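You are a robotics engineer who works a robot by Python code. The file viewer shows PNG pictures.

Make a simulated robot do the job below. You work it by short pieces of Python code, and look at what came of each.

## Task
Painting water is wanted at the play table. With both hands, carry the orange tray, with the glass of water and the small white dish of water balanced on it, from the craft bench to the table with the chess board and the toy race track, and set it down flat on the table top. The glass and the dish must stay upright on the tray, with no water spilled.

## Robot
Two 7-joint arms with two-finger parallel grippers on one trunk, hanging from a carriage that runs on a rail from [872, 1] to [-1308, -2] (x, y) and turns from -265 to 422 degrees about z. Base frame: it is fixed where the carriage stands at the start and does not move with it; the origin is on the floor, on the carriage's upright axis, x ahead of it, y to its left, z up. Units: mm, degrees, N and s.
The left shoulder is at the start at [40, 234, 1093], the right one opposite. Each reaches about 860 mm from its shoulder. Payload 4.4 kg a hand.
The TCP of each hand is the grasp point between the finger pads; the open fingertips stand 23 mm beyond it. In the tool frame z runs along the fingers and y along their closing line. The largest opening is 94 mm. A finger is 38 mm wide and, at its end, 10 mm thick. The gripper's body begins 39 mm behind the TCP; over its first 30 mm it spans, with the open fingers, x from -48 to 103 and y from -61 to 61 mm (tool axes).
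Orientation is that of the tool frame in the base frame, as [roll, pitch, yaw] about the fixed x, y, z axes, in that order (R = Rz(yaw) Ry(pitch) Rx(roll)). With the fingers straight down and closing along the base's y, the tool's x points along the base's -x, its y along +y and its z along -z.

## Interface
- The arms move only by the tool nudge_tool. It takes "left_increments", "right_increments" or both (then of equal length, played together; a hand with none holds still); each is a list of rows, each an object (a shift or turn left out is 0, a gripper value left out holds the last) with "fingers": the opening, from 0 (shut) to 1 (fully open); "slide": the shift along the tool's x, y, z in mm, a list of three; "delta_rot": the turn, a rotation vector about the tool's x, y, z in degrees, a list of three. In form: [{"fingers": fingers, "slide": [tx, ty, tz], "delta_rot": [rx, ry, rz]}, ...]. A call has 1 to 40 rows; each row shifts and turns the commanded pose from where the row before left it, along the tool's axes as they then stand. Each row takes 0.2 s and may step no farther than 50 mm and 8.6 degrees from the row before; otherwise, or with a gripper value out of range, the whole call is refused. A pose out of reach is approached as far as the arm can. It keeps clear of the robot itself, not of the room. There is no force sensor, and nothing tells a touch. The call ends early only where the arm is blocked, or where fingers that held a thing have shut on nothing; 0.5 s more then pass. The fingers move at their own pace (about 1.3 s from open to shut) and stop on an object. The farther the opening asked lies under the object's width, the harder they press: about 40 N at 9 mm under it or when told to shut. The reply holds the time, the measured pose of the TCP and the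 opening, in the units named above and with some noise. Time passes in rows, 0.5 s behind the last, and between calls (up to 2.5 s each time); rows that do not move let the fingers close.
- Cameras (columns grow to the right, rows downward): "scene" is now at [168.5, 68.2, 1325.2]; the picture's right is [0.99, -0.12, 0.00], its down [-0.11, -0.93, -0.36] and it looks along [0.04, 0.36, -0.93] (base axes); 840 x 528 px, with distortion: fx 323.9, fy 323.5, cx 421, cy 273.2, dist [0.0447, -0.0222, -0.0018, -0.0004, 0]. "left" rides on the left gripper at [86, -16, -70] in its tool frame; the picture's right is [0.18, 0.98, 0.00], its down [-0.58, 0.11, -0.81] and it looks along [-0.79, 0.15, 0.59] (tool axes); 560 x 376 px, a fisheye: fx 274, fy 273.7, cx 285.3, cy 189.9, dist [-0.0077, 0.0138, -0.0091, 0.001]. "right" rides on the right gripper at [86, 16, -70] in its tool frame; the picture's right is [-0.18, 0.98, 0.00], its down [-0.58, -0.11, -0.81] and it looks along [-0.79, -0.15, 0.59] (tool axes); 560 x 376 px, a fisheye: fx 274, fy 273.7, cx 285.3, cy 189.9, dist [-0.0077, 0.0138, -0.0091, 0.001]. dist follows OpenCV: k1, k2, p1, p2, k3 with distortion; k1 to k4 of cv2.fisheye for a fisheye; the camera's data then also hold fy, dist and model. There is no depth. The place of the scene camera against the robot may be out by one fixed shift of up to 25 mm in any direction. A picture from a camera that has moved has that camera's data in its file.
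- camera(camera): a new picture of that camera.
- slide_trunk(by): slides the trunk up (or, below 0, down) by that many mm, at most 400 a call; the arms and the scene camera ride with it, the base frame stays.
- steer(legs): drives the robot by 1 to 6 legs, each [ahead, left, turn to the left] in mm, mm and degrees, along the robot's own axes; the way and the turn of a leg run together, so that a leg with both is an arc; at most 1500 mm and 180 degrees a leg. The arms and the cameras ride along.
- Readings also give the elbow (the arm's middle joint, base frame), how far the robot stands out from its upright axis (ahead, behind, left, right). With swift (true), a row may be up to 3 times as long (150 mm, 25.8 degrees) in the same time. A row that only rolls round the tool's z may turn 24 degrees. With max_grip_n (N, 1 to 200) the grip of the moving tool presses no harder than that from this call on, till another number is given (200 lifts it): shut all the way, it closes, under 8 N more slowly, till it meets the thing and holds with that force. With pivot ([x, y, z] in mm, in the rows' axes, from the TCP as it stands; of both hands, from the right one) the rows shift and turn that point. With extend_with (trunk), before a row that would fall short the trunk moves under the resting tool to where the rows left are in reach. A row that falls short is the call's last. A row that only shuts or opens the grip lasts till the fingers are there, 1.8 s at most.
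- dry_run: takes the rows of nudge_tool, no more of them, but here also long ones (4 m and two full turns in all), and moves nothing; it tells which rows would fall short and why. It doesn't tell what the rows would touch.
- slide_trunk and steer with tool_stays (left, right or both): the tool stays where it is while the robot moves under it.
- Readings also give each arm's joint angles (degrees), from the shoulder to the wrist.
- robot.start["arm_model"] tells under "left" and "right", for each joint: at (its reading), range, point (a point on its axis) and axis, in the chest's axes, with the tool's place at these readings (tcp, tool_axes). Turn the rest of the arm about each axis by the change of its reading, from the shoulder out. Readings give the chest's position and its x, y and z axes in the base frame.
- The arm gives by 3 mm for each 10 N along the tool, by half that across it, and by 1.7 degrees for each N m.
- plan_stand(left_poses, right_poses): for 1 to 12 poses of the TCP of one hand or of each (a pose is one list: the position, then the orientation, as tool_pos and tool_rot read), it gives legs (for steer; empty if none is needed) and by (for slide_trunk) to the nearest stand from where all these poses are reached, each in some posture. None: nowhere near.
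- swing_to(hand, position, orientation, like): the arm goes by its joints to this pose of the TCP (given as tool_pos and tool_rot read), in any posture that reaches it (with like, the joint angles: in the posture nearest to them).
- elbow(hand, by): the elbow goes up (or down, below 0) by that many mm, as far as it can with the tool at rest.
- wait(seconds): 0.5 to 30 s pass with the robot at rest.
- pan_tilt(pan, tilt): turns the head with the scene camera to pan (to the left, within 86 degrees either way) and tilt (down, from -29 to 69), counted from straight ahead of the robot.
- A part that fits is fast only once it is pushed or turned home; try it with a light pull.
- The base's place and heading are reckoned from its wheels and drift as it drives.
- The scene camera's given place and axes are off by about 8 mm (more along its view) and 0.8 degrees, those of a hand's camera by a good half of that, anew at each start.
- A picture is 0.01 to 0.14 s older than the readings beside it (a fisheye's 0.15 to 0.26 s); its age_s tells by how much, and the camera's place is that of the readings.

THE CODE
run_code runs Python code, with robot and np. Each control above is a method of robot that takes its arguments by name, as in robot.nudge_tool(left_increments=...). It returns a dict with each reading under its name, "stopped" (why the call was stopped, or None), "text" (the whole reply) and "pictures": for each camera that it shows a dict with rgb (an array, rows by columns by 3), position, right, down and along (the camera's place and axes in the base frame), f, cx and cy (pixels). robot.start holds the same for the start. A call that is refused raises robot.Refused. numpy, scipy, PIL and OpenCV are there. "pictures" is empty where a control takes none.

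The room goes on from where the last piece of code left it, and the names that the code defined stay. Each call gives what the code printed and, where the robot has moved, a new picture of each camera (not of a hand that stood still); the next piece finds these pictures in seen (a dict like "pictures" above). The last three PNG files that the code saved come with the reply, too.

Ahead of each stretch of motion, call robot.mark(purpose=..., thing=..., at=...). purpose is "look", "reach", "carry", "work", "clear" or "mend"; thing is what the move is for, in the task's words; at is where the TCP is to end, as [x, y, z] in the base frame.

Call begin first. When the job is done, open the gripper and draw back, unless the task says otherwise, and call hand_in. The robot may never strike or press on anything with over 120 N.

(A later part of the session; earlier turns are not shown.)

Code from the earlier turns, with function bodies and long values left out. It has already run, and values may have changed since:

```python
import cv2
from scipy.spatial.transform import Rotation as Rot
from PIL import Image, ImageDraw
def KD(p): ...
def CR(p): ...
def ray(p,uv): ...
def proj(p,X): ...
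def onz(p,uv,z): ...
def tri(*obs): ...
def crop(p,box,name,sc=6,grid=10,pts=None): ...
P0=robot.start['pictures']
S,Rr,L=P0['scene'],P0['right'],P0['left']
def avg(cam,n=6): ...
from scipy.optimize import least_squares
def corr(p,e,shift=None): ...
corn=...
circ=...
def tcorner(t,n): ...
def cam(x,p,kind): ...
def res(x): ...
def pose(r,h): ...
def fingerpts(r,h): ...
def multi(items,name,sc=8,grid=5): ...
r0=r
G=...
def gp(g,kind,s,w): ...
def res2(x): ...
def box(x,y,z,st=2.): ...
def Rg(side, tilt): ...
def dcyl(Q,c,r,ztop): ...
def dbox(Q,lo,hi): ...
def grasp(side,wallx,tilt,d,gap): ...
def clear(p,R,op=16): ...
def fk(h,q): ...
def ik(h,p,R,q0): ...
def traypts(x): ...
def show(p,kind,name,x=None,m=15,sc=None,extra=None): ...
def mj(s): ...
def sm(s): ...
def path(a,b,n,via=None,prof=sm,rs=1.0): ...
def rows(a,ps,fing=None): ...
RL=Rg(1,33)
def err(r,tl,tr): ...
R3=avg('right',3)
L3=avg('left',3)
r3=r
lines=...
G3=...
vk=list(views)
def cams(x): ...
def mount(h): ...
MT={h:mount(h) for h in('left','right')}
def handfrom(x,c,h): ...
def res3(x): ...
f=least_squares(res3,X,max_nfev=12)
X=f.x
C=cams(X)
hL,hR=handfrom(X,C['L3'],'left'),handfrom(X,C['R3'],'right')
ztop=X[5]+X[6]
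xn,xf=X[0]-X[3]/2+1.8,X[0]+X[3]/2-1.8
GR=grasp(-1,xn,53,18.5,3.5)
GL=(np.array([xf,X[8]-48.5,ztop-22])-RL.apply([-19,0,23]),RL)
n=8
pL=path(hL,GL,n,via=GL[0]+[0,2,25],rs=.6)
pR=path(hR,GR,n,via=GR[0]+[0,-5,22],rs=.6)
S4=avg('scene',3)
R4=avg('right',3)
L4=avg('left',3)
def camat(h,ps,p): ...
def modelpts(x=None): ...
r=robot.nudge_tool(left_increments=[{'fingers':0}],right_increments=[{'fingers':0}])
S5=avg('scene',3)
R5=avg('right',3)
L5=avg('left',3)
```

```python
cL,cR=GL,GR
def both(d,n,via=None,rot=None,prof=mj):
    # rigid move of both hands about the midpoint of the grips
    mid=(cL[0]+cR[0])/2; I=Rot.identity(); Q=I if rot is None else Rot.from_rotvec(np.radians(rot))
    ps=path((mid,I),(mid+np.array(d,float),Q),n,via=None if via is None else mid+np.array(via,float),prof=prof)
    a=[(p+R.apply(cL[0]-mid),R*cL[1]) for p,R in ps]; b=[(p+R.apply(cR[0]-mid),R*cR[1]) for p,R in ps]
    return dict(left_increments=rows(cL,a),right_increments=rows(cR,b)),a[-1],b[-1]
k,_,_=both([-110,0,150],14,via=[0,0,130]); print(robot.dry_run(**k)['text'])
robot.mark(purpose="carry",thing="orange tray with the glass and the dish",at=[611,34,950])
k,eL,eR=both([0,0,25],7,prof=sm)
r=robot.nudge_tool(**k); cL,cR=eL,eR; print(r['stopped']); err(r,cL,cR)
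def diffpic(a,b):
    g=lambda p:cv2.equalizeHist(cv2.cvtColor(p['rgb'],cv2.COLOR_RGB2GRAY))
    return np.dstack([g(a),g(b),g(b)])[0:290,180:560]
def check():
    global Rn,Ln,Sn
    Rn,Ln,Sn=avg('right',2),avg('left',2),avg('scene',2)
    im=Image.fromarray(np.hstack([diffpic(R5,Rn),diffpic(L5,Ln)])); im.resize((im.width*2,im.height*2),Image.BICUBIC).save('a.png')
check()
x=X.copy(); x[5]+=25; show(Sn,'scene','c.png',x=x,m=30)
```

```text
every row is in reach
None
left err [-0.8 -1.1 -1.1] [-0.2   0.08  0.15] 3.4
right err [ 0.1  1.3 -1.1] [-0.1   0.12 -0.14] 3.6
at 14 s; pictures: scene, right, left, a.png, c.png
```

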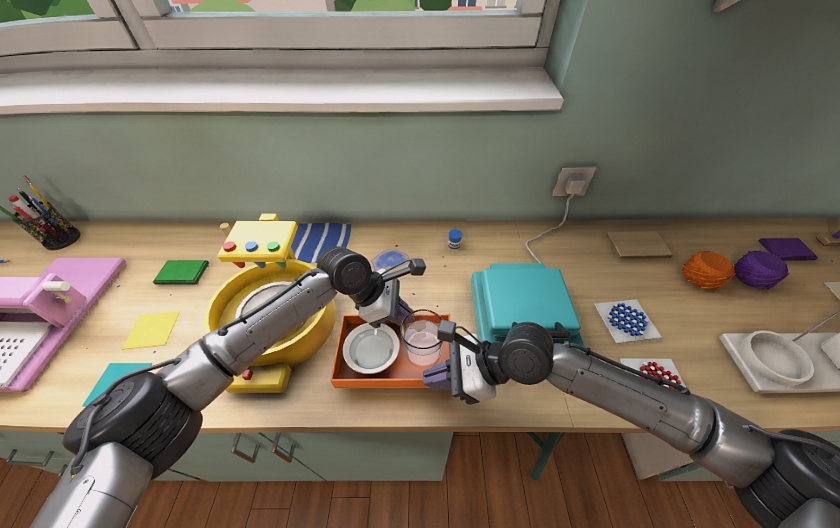

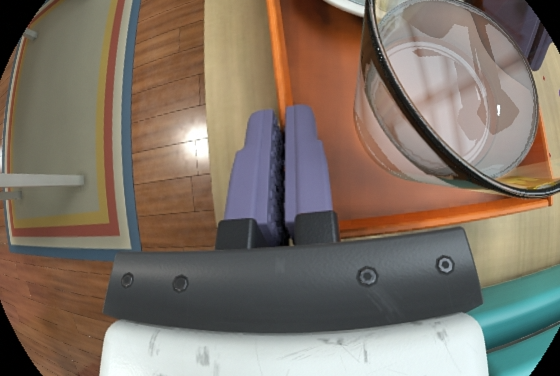

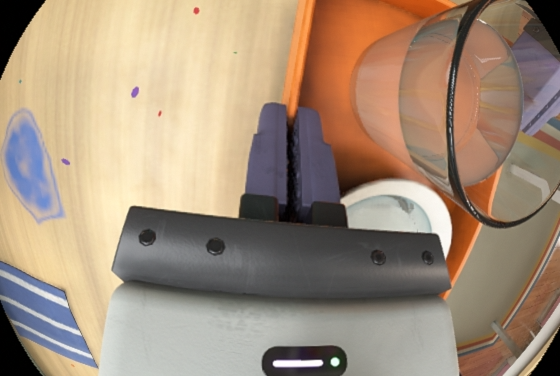

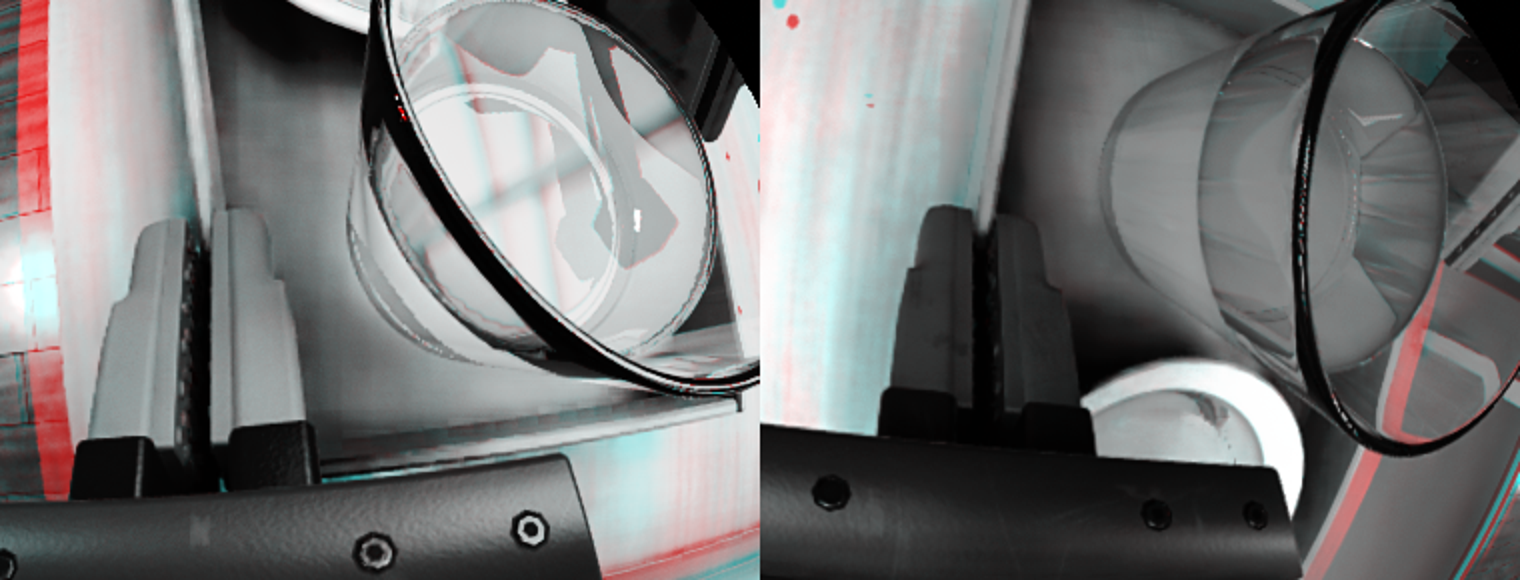

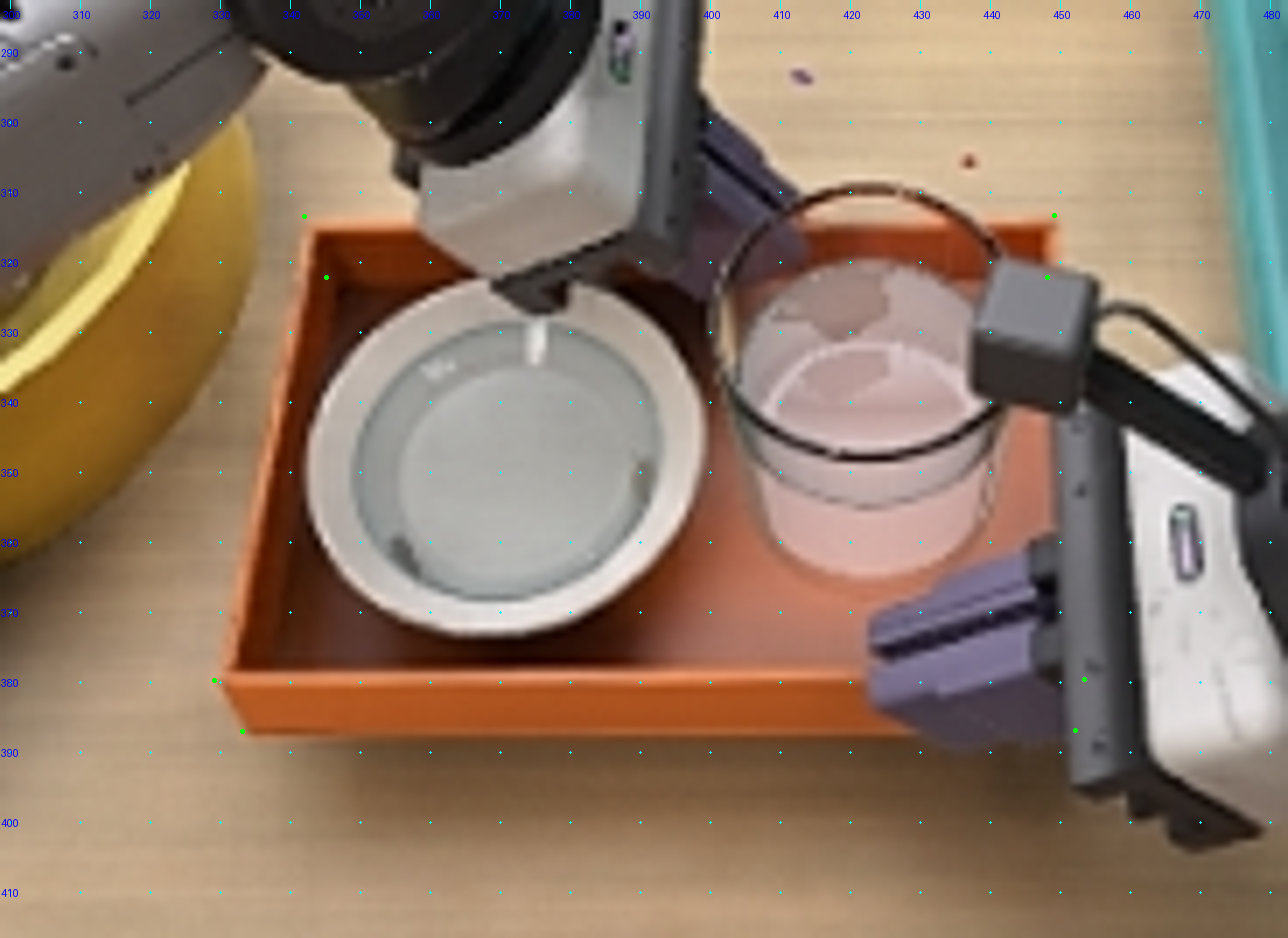

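```python
for d in([-120,0,110],[-150,0,110],[-170,0,110]):
    k,a,b=both(d,15,via=[-10,0,100]); print(d,robot.dry_run(**k)['text'])
    for h,t in(('left',a),('right',b)):
        q,e=ik(h,t[0]-[100,0,1093.4],t[1],np.array(r[h+'_joint angles'])); print(h,q.round(),round(e,1),fk(h,q)[2][3].round())
C0=C['S0']
for z in(1150,1180): print([onz(C0,uv,z).round() for uv in[(345,335),(347,440)]])
for z in (778,780,782): print(z,np.mean([onz(C0,uv,z) for uv in[(671.7,337),(725.5,352)]],0).round(1))
print([onz(C0,uv,750).round() for uv in [(165,2),(104,232)]])
```

```text
[-120, 0, 110] every row is in reach
left [ 68.  31. -65. 106.  87. -76. 159.] 0.0 [ 357.  402. -111.]
right [ 63.  47. -70. 134.  84. -49. 170.] 0.0 [ 292. -487. -117.]
[-150, 0, 110] every row is in reach
left [ 67.  32. -65. 112.  86. -76. 163.] 0.0 [ 351.  411. -116.]
right [ 45.  41. -51. 139.  78. -65. 172.] 0.2 [ 265. -461. -199.]
[-170, 0, 110] every row is in reach
left [ 67.  33. -65. 116.  85. -76. 166.] 0.0 [ 347.  417. -119.]
right [ 35.  34. -40. 142.  75. -76. 172.] 0.2 [ 242. -428. -251.]
[array([ 132.,   94., 1150.]), array([ 131.,   36., 1150.])]
[array([ 138.,   88., 1180.]), array([ 137.,   38., 1180.])]
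778 [654.8  85.3 778. ]
780 [653.2  85.2 780. ]
782 [651.5  85.1 782. ]
[array([-432., 1222.,  750.]), array([-438.,  460.,  750.])]
at 14 s; pictures: scene
```

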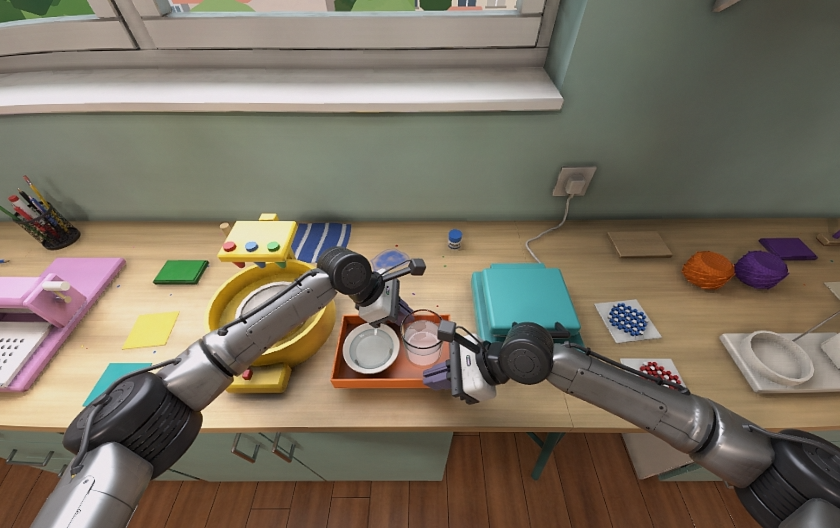

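```python
k,eL,eR=both([-110,0,110],15,via=[-10,0,100])
robot.mark(purpose="carry",thing="orange tray with the glass and the dish",at=[float(v) for v in eL[0]])
r=robot.nudge_tool(**k); cL,cR=eL,eR; print(r['text']); err(r,cL,cR); check(); S6,L6,R6=Sn,Ln,Rn; r6=r
x=X.copy(); x[5]+=135; x[0]-=110; show(Sn,'scene','c.png',x=x,m=30)
```

```text
time: 16.8
left_tool_pos: [610.0, 31.8, 934.8]
left_tool_rot: [-180.0, -33.1, -89.9]
left_width: 3.4
left_joint angles: [68.8, 30.1, -65.2, 103.4, 87.4, -76.5, 157.6]
left_elbow: [463.3, 394.7, 986.2]
right_tool_pos: [474.6, -44.1, 937.7]
right_tool_rot: [-179.9, -52.9, 89.7]
right_width: 3.6
right_joint angles: [66.1, 46.8, -73.4, 132.1, 85.8, -47.5, 169.2]
right_elbow: [400.3, -488.7, 988.4]
left joints allow a turn about the tool's z of: [330.0, -10.0]
right joints allow a turn about the tool's z of: [0.0, -340.0]
trunk travel left (down, up): [-230.0, 540.0]
robot x, y, heading: [100.2, 0.2, 0.4]
stands out: [560.0, 94.0, 474.0, 561.0]
chest position: [100.4, -0.0, 1092.4]
chest axes: [[1.0, 0.0, -0.0004], [0.0, 1.0, -0.0001], [0.0004, 0.0001, 1.0]]
head pan, tilt: [0.0, 50.0]
left err [-0.7 -1.9 -0.5] [-0.1 -0.   0.1] 3.4
right err [-0.8  0.4 -0.5] [-0.1   0.06 -0.22] 3.6
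at 17 s; pictures: scene, right, left, a.png, c.png
```

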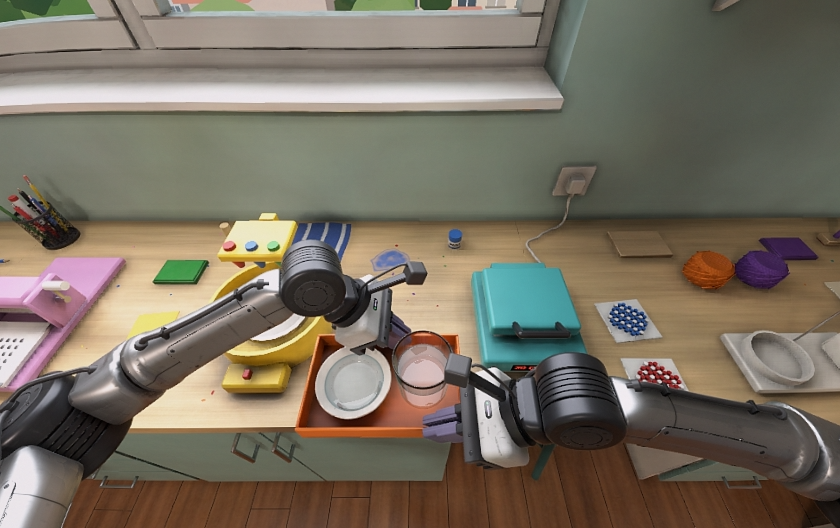

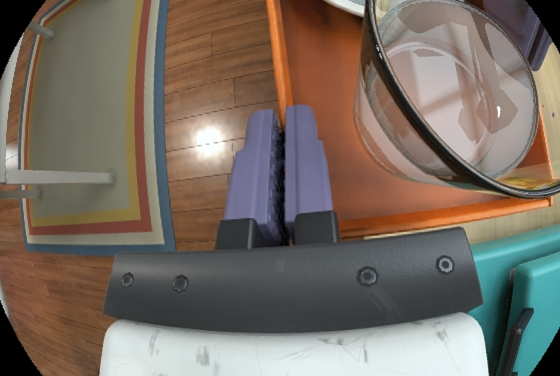

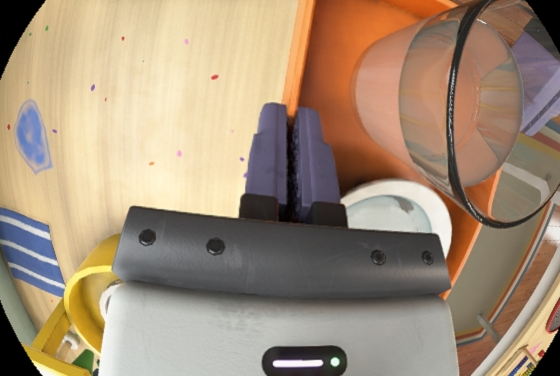

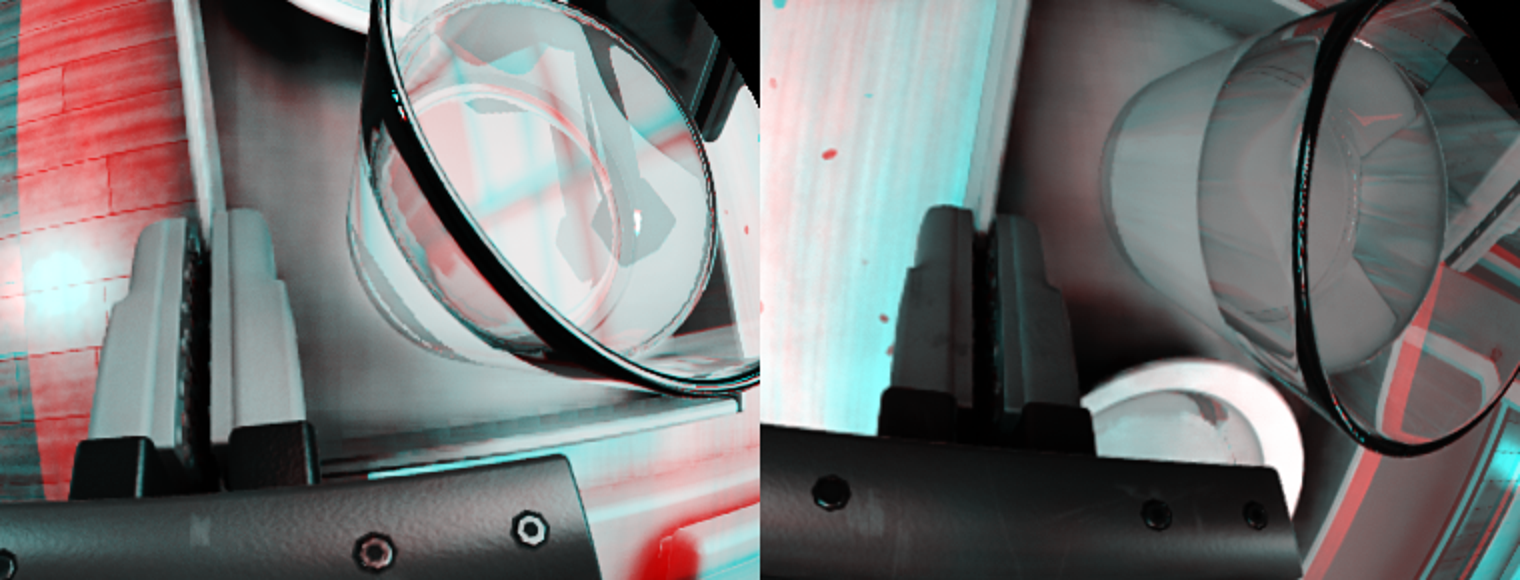

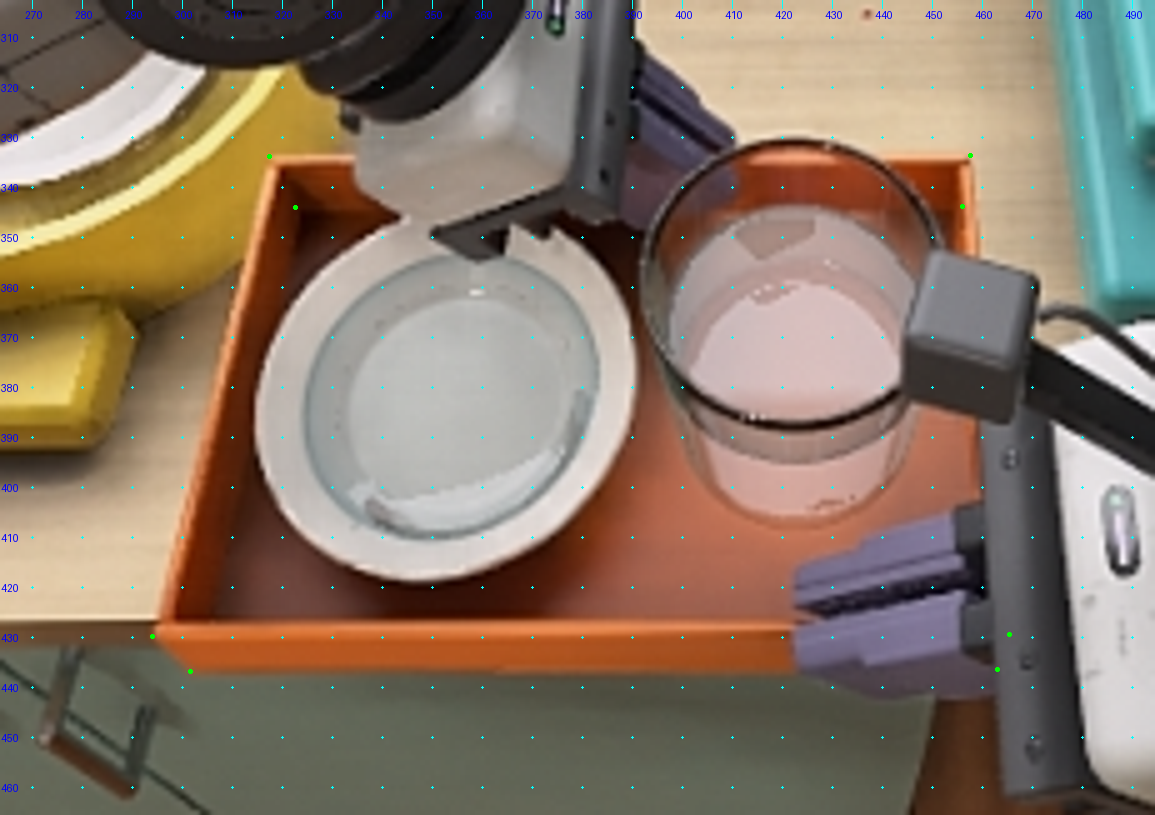

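```python
ok=True
for nm,a,b in(('panel',(297,220),(286,255)),('crank',(103,248),(68,286))):
    P,e=tri((C['S1'],a),(C['S2'],b)); rad=np.hypot(P[0]-100,P[1]); print(nm,P,e,rad); ok&=(rad>680 or P[2]<880)
if ok:
    robot.mark(purpose="carry",thing="orange tray with the glass and the dish",at=[-410,-32,935])
    r=robot.steer(legs=[[0,0,95]]); print(r['text']); check()
    crop(Sn,(265,300,500,465),'c.png',sc=5)
```

```text
panel [780.5 245.5 930.3] [2.1, 2.1] 723.4296786834226
crank [728.  634.4 900.3] [0.6, 0.6] 892.663071936999
time: 21.5
left_tool_pos: [25.0, 505.5, 933.6]
left_tool_rot: [-180.0, -33.1, 4.8]
left_width: 3.4
left_joint angles: [68.8, 30.1, -65.2, 103.4, 87.4, -76.4, 157.5]
left_elbow: [-326.0, 324.4, 984.1]
right_tool_pos: [112.0, 375.8, 939.7]
right_tool_rot: [-179.8, -52.8, -175.5]
right_width: 3.6
right_joint angles: [66.1, 46.7, -73.4, 132.0, 85.9, -47.6, 169.2]
right_elbow: [561.5, 338.5, 985.9]
trunk travel left (down, up): [-230.0, 540.0]
robot x, y, heading: [94.3, -0.6, 94.5]
stands out: [560.0, 94.0, 474.0, 560.0]
chest position: [100.5, -0.3, 1092.4]
chest axes: [[-0.0856, 0.9963, -0.0004], [-0.9963, -0.0856, 0.0003], [0.0003, 0.0004, 1.0]]
head pan, tilt: [0.0, 50.0]
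at 22 s; pictures: scene, right, left, a.png, c.png
```

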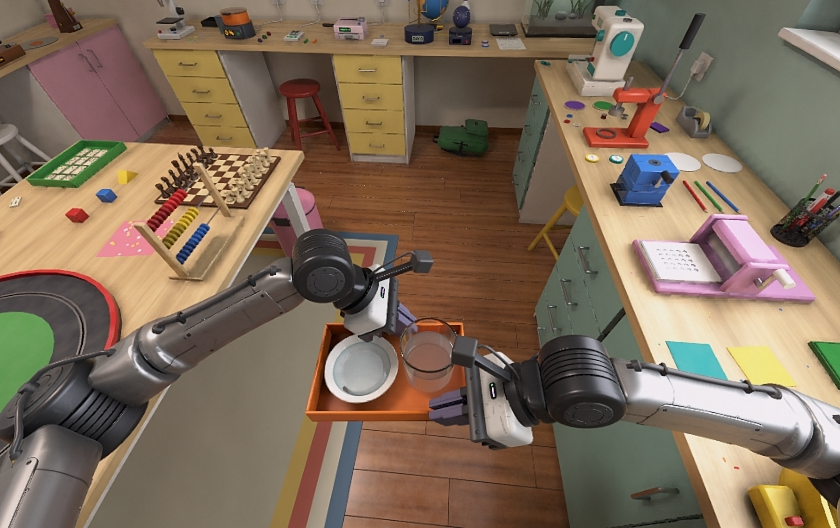

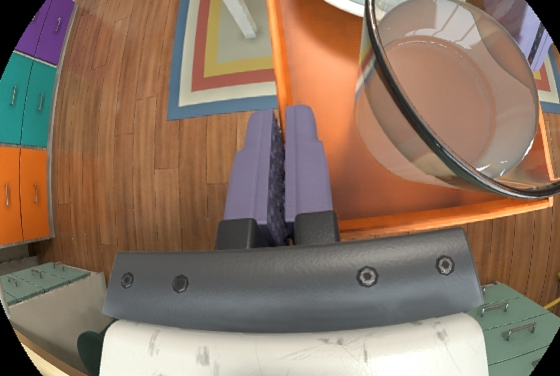

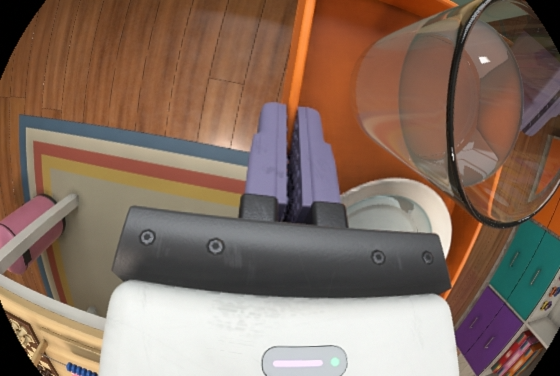

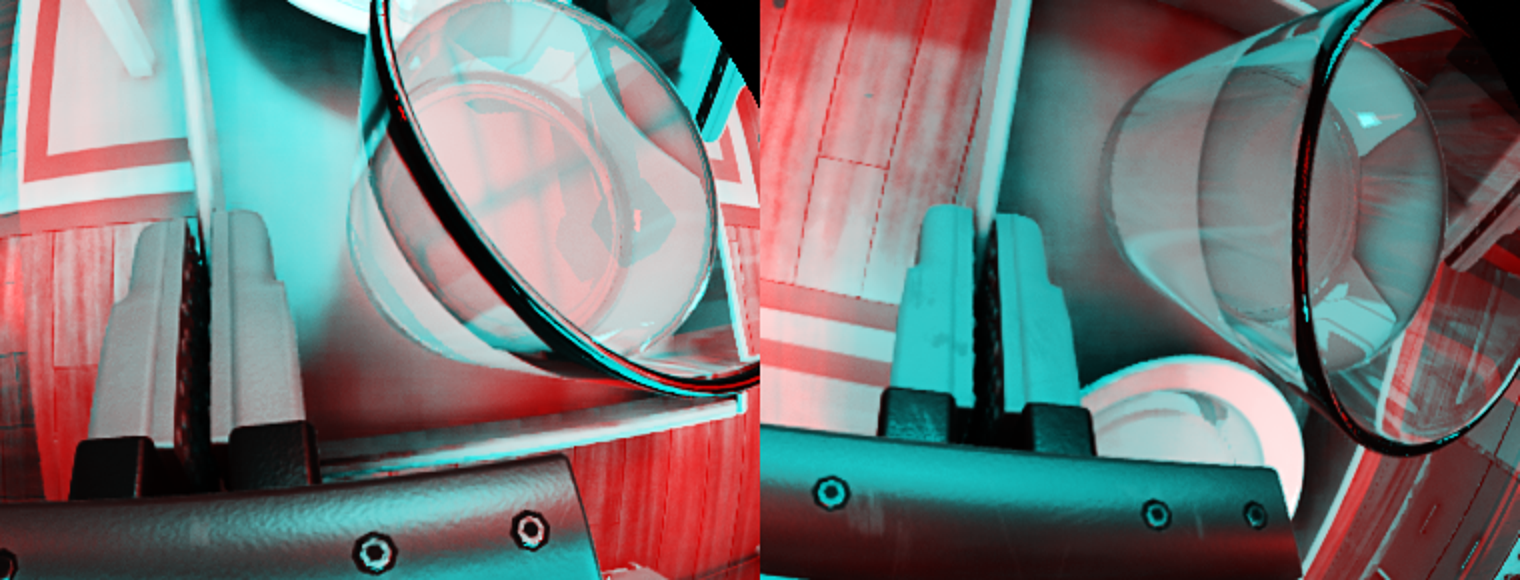

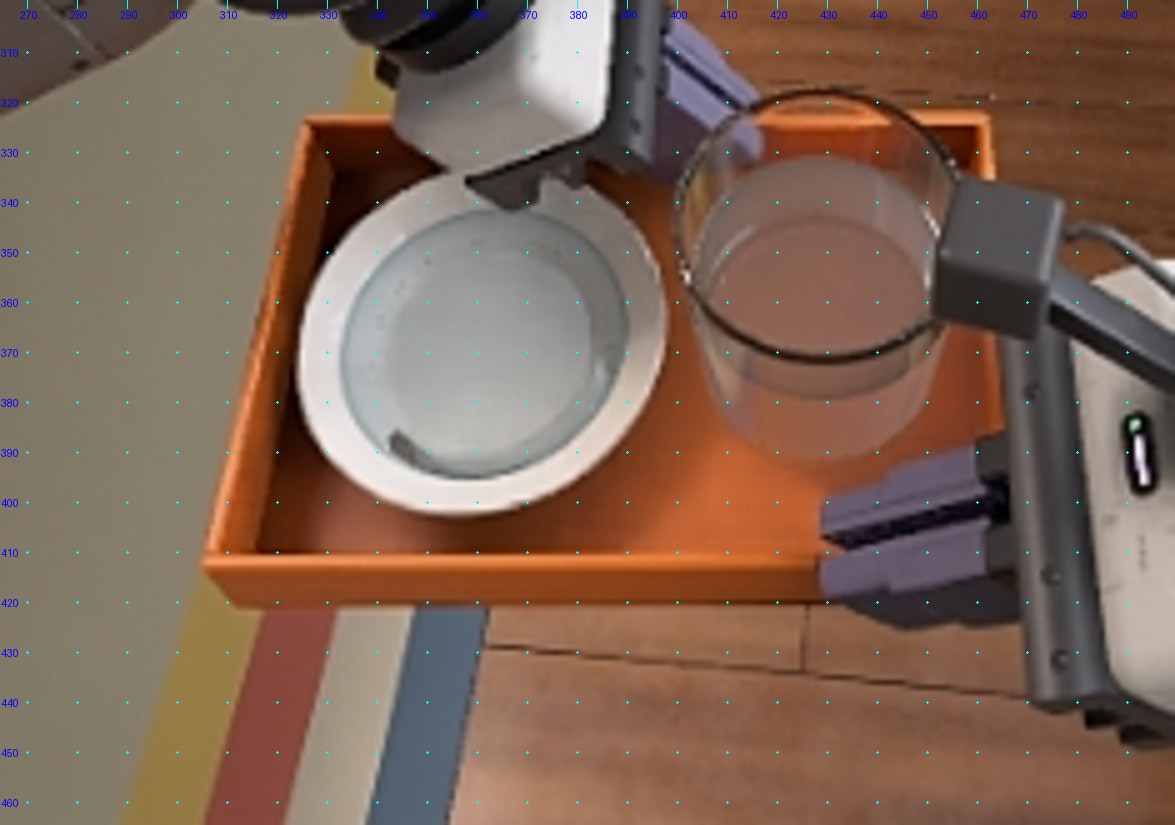

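```python
S7=Sn; r7=r
robot.mark(purpose="look",thing="table with the chess board and the toy race track",at=[float(v) for v in r['left_tool_pos']])
r=robot.pan_tilt(pan=75,tilt=45); S8=avg('scene',3)
im=Image.fromarray(S8['rgb']); im.resize((1680,1056),Image.LANCZOS).save('a.png')
def ortho(c,z,xr,yr,st=1.5):
    # picture as seen facing -x: up is -x, right is +y
    xs=np.arange(xr[0],xr[1],st); ys=np.arange(yr[0],yr[1],st); XX,YY=np.meshgrid(xs,ys,indexing='ij')
    P=np.c_[XX.ravel(),YY.ravel(),np.full(XX.size,z)]; q=(P-c['position'])@CR(c); a,b=q[:,0]/q[:,2],q[:,1]/q[:,2]; r2=a*a+b*b; D=c['dist']; k=1+D[0]*r2+D[1]*r2*r2
    u=c['f']*(a*k+2*D[2]*a*b+D[3]*(r2+2*a*a))+c['cx']; v=c['fy']*(b*k+D[2]*(r2+2*b*b)+2*D[3]*a*b)+c['cy']; u[(q[:,2]<=0)|(r2>3)]=-5
    im=Image.fromarray(cv2.remap(c['rgb'],u.reshape(XX.shape).astype('f4'),v.reshape(XX.shape).astype('f4'),cv2.INTER_CUBIC)); d=ImageDraw.Draw(im)
    for x_ in range(int(np.ceil(xr[0]/100))*100,xr[1],100):
        d.text((2,(x_-xr[0])/st-5),str(x_),fill=(0,255,255))
        for y_ in range(int(np.ceil(yr[0]/100))*100,yr[1],100):
            U,V=(y_-yr[0])/st,(x_-xr[0])/st; d.ellipse([U-1.5,V-1.5,U+1.5,V+1.5],fill=(0,255,255)); d.text((U-10,2),str(y_),fill=(0,255,255))
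    return im
C7,C8=cam(X,S7,'scene'),cam(X,S8,'scene')
ortho(C8,750,(-1500,-300),(-1000,1300)).save('b.png')
```

```text
at 24 s; pictures: scene, a.png, b.png
```

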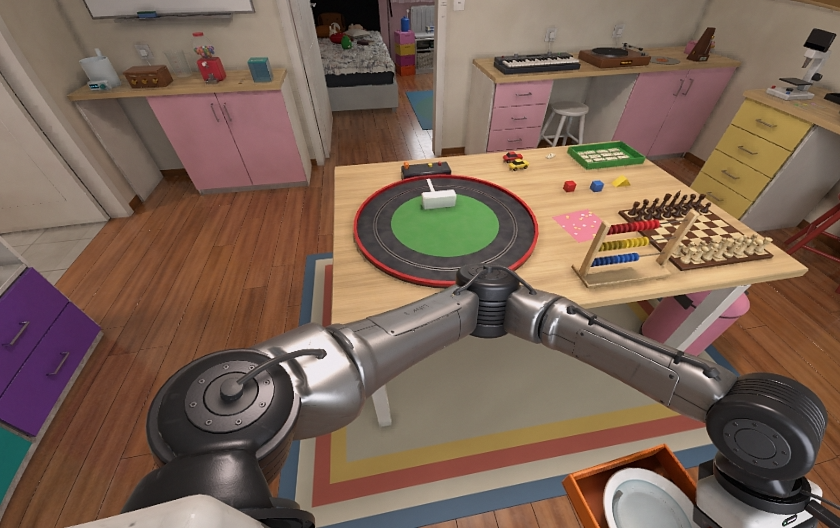

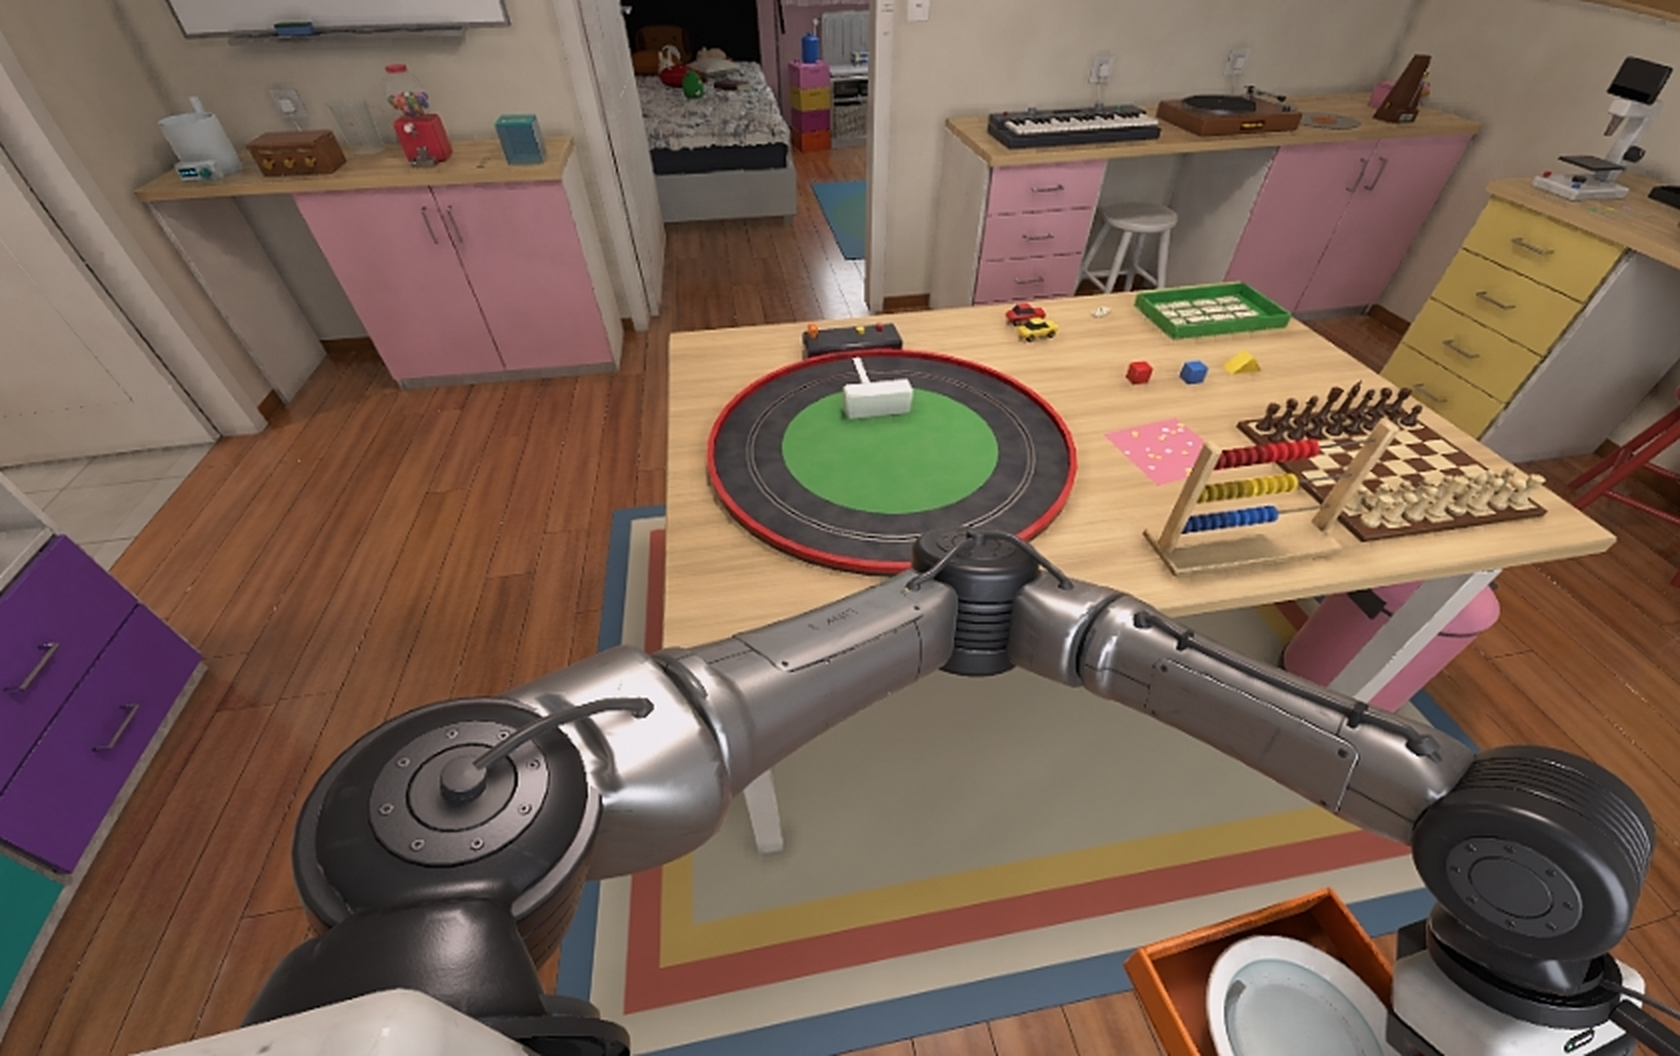

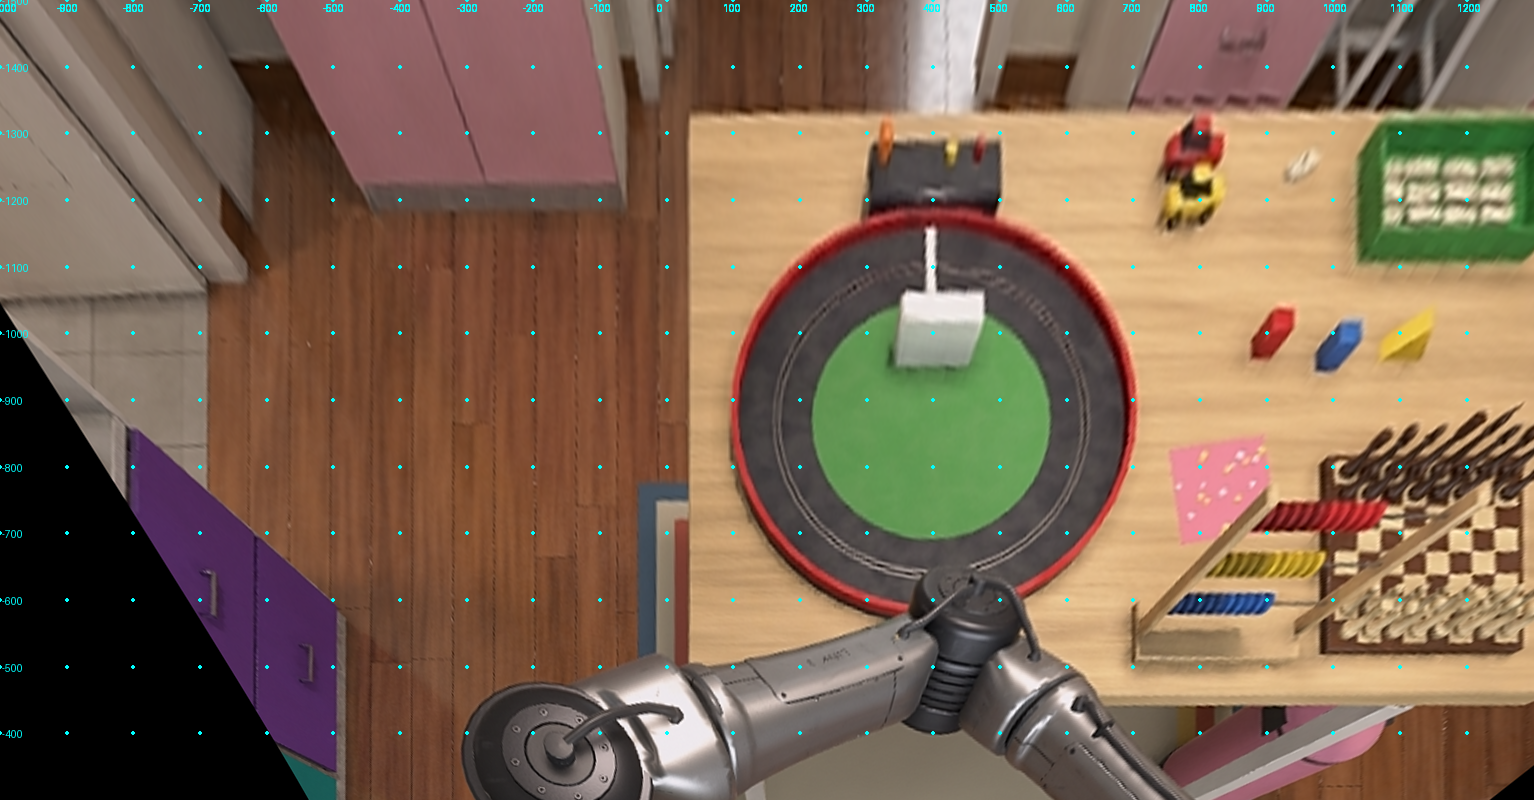

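```python
crop(S7,(80,135,320,300),'a.png',sc=6)
crop(S8,(535,175,820,305),'b.png',sc=5)
crop(S,(0,40,160,170),'c.png',sc=8)
```

```text
at 24 s; pictures: a.png, b.png, c.png
```

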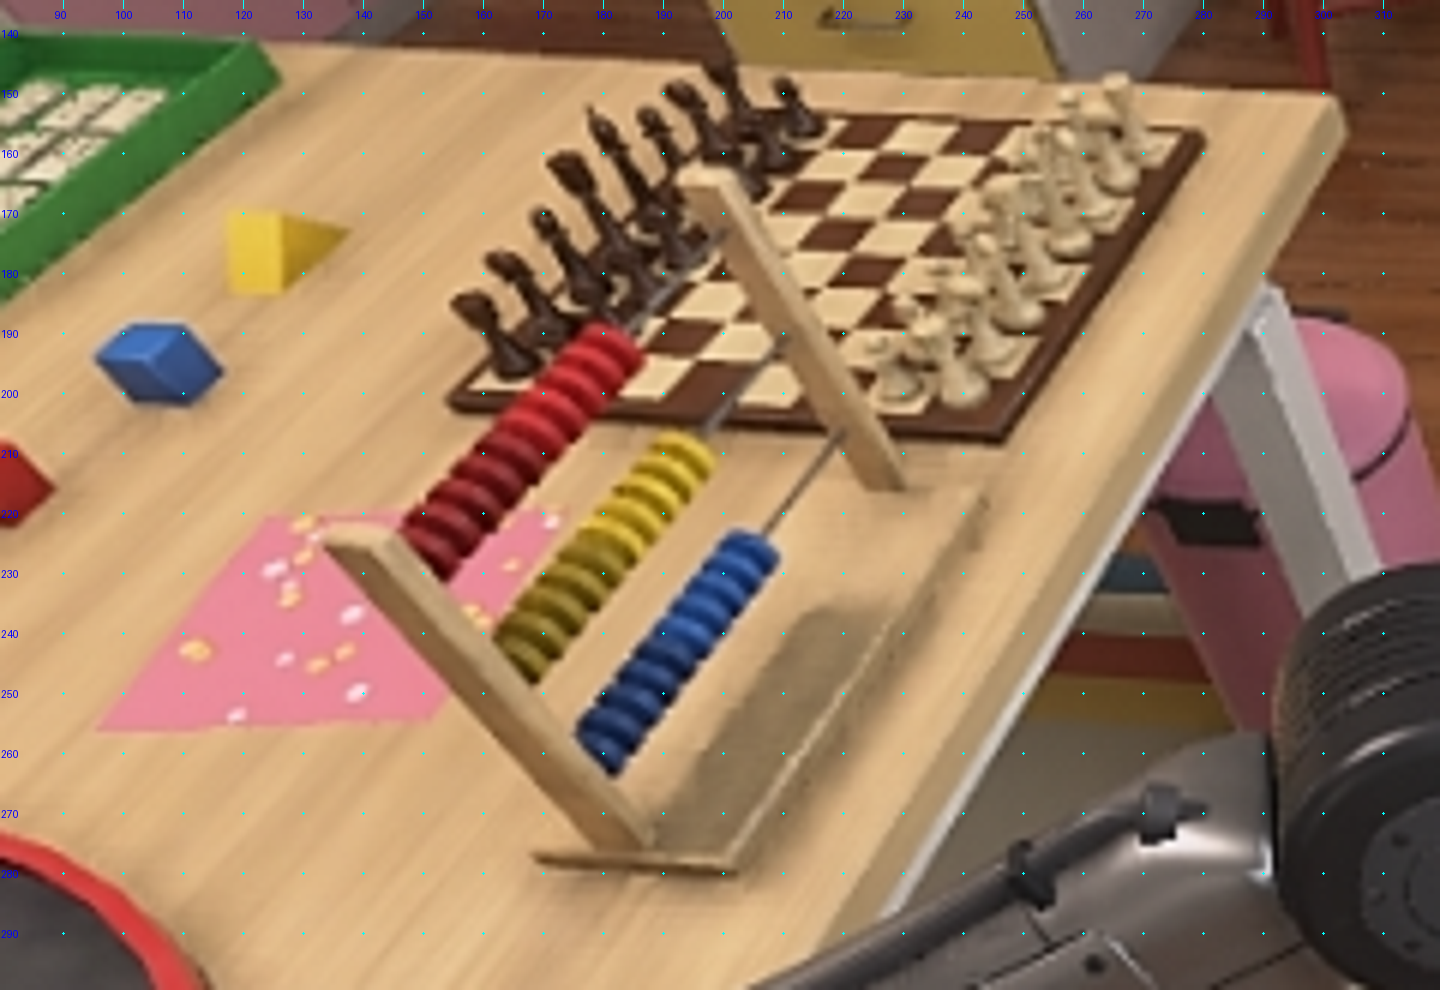

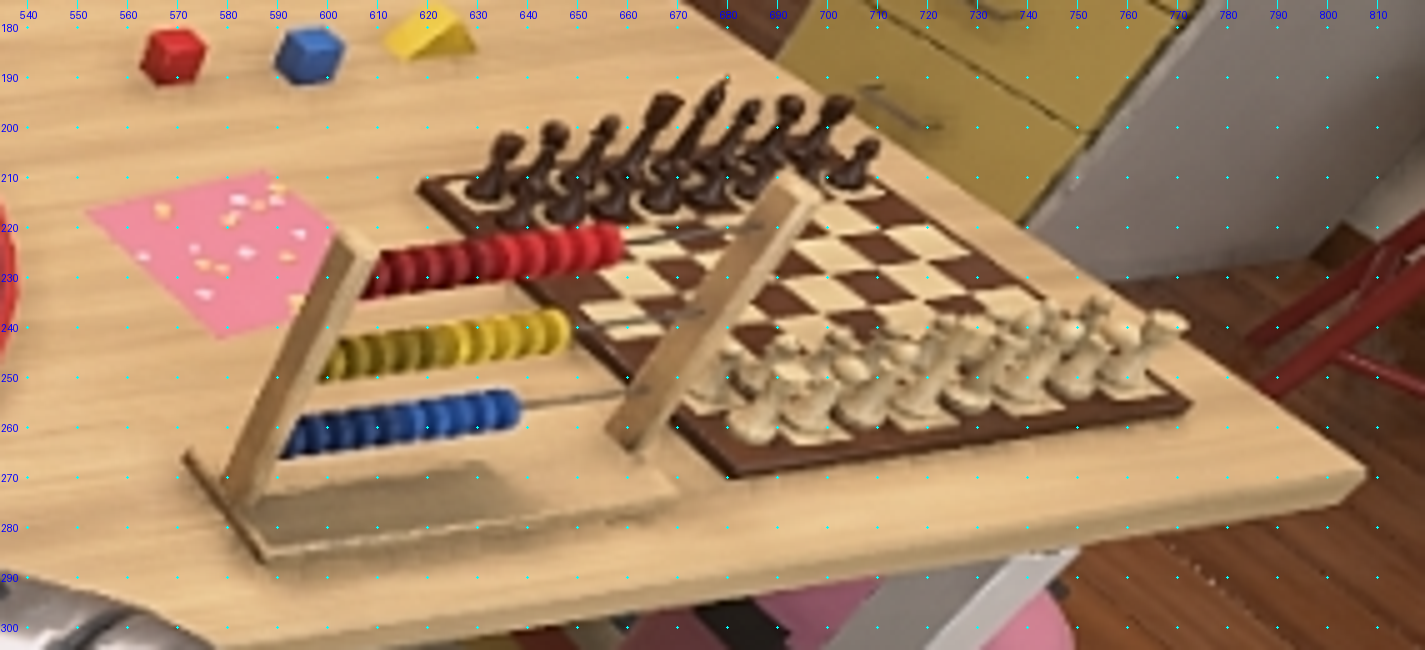

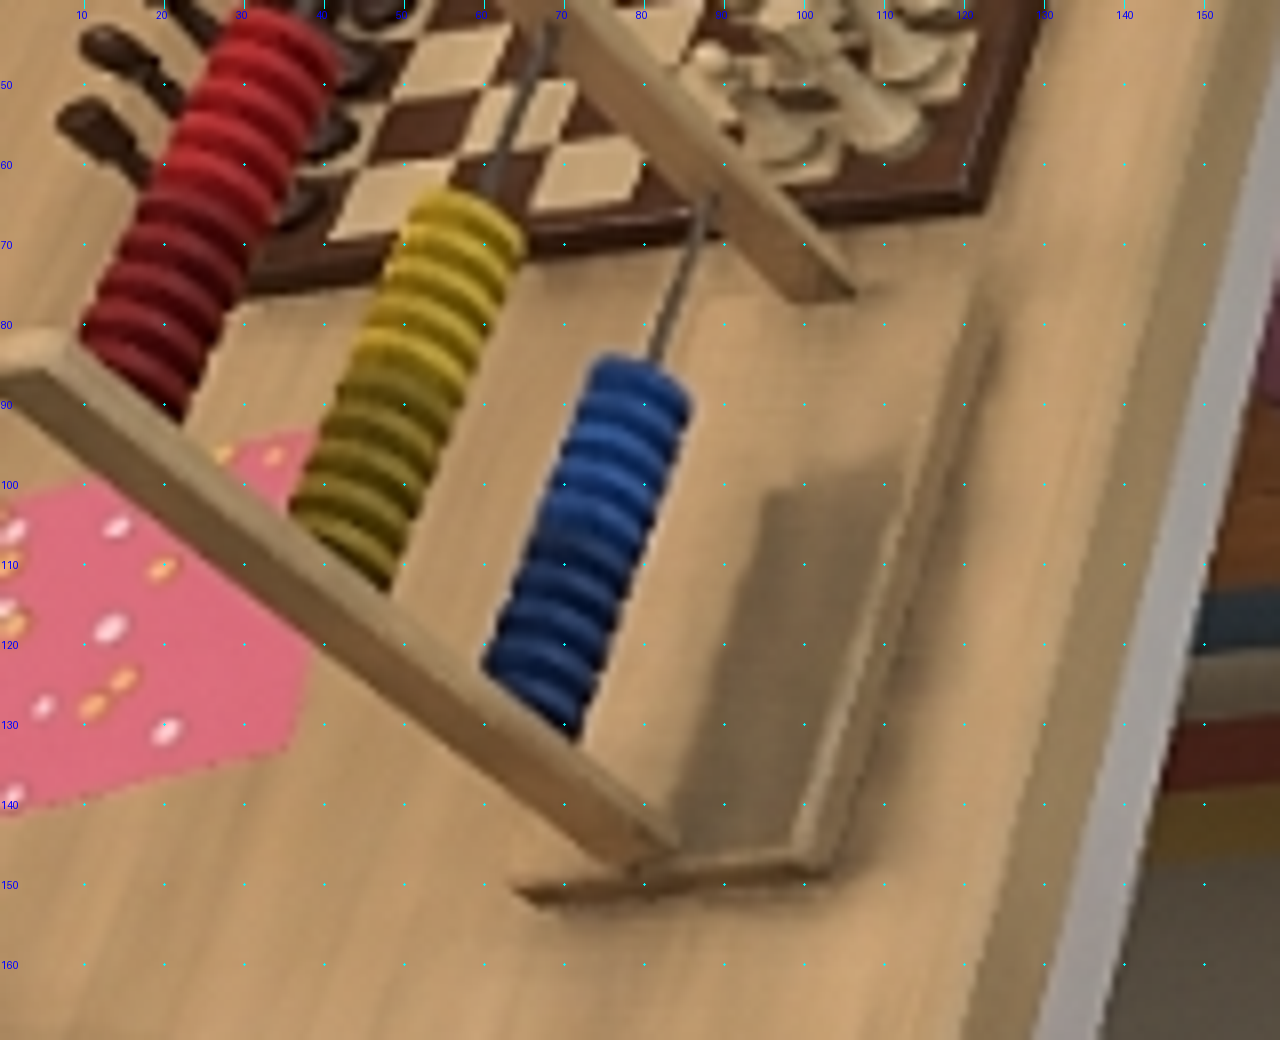

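```python
LM={'nap1':[(35.3,133),(151.3,254.3),(578.3,242.3)],'dotA':[(20.3,130.8),(139,249.8),(575.3,233.2)],'dotB':[(13.3,118),(138.2,236.7),(583.7,224.9)],'dotC':[(1.3,139),(119,253.6),(563,225.7)],
'chess':[(122.5,66),(247,208.6),(681.3,270)],'abac':[(103,149),(202.5,280.7),(587.2,287.3)],'abtop':[(2.5,84),(139.5,223.7),(605,223.5)]}
for k,v in LM.items(): print(k,tri(*zip((C0,C7,C8),v)),tri(*zip((C7,C8),v[1:]))[0])
print(tri((C7,(95.3,256.2)),(C8,(551,216.5))),tri((C7,(302,150.5)),(C8,(807.7,268))))
```

```text
nap1 (array([-738.6,  819.6,  697.3]), [0.2, 1.9, 1.9]) [-737.9  819.2  697.9]
dotA (array([-785.6,  835. ,  696.4]), [0.5, 2.3, 2.4]) [-784.9  834.2  697.2]
dotB (array([-828. ,  890.7,  692.6]), [0.5, 2.5, 2.6]) [-827.4  889.9  693.3]
dotC (array([-837.3,  819. ,  692.6]), [1.0, 2.3, 2.4]) [-840.9  820.9  690.1]
chess (array([-563.5, 1048.9,  694. ]), [1.1, 3.2, 4.1]) [-556.7 1040.2  701.8]
abac (array([-544.3,  738. ,  699.7]), [0.2, 2.5, 2.7]) [-541.9  735.8  702.6]
abtop (array([-595.4,  747.3,  884.6]), [1.1, 1.5, 1.4]) [-604.2  754.2  877.7]
(array([-902.9,  806.3,  688.8]), [2.3, 2.3]) (array([-501.7, 1425.4,  693.7]), [3.6, 3.6])
at 24 s; pictures: none, as the robot has not moved
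```

```python
zt=698
ortho(C8,zt,(-1500,-400),(-100,1100),st=1.1).save('b.png')
print('left edge',[onz(C8,uv,zt).round() for uv in[(334.6,168),(333.3,250),(332,318)]])
print('near edge',[onz(C8,uv,zt).round() for uv in[(807.7,268),(600,295.5)]],[onz(C7,uv,zt).round() for uv in[(214,292),(80,508)]])
tr=[onz(C8,uv,zt+15) for uv in[(353.5,222),(360,203),(385,186),(435,174.5),(485,180),(520,197),(538.5,228),(530,252),(365,250),(390,269),(430,281)]]
tr=np.array(tr); s=least_squares(lambda c:np.hypot(tr[:,0]-c[0],tr[:,1]-c[1])-c[2],[-930,420,320]); print(s.x,s.fun)
TC=s.x
```

```text
left edge [array([-1419.,    23.,   698.]), array([-848.,   24.,  698.]), array([-566.,   24.,  698.])]
near edge [array([-502., 1425.,  698.]), array([-513.,  761.,  698.])] [array([-495.,  703.,  698.]), array([-495.,  242.,  698.])]
[-939.56  415.68  320.87] [ 1.87  8.3  -1.91 -5.53 -0.71  2.8   1.85 -0.51 -3.87 -2.14 -0.15]
at 24 s; pictures: b.png
```

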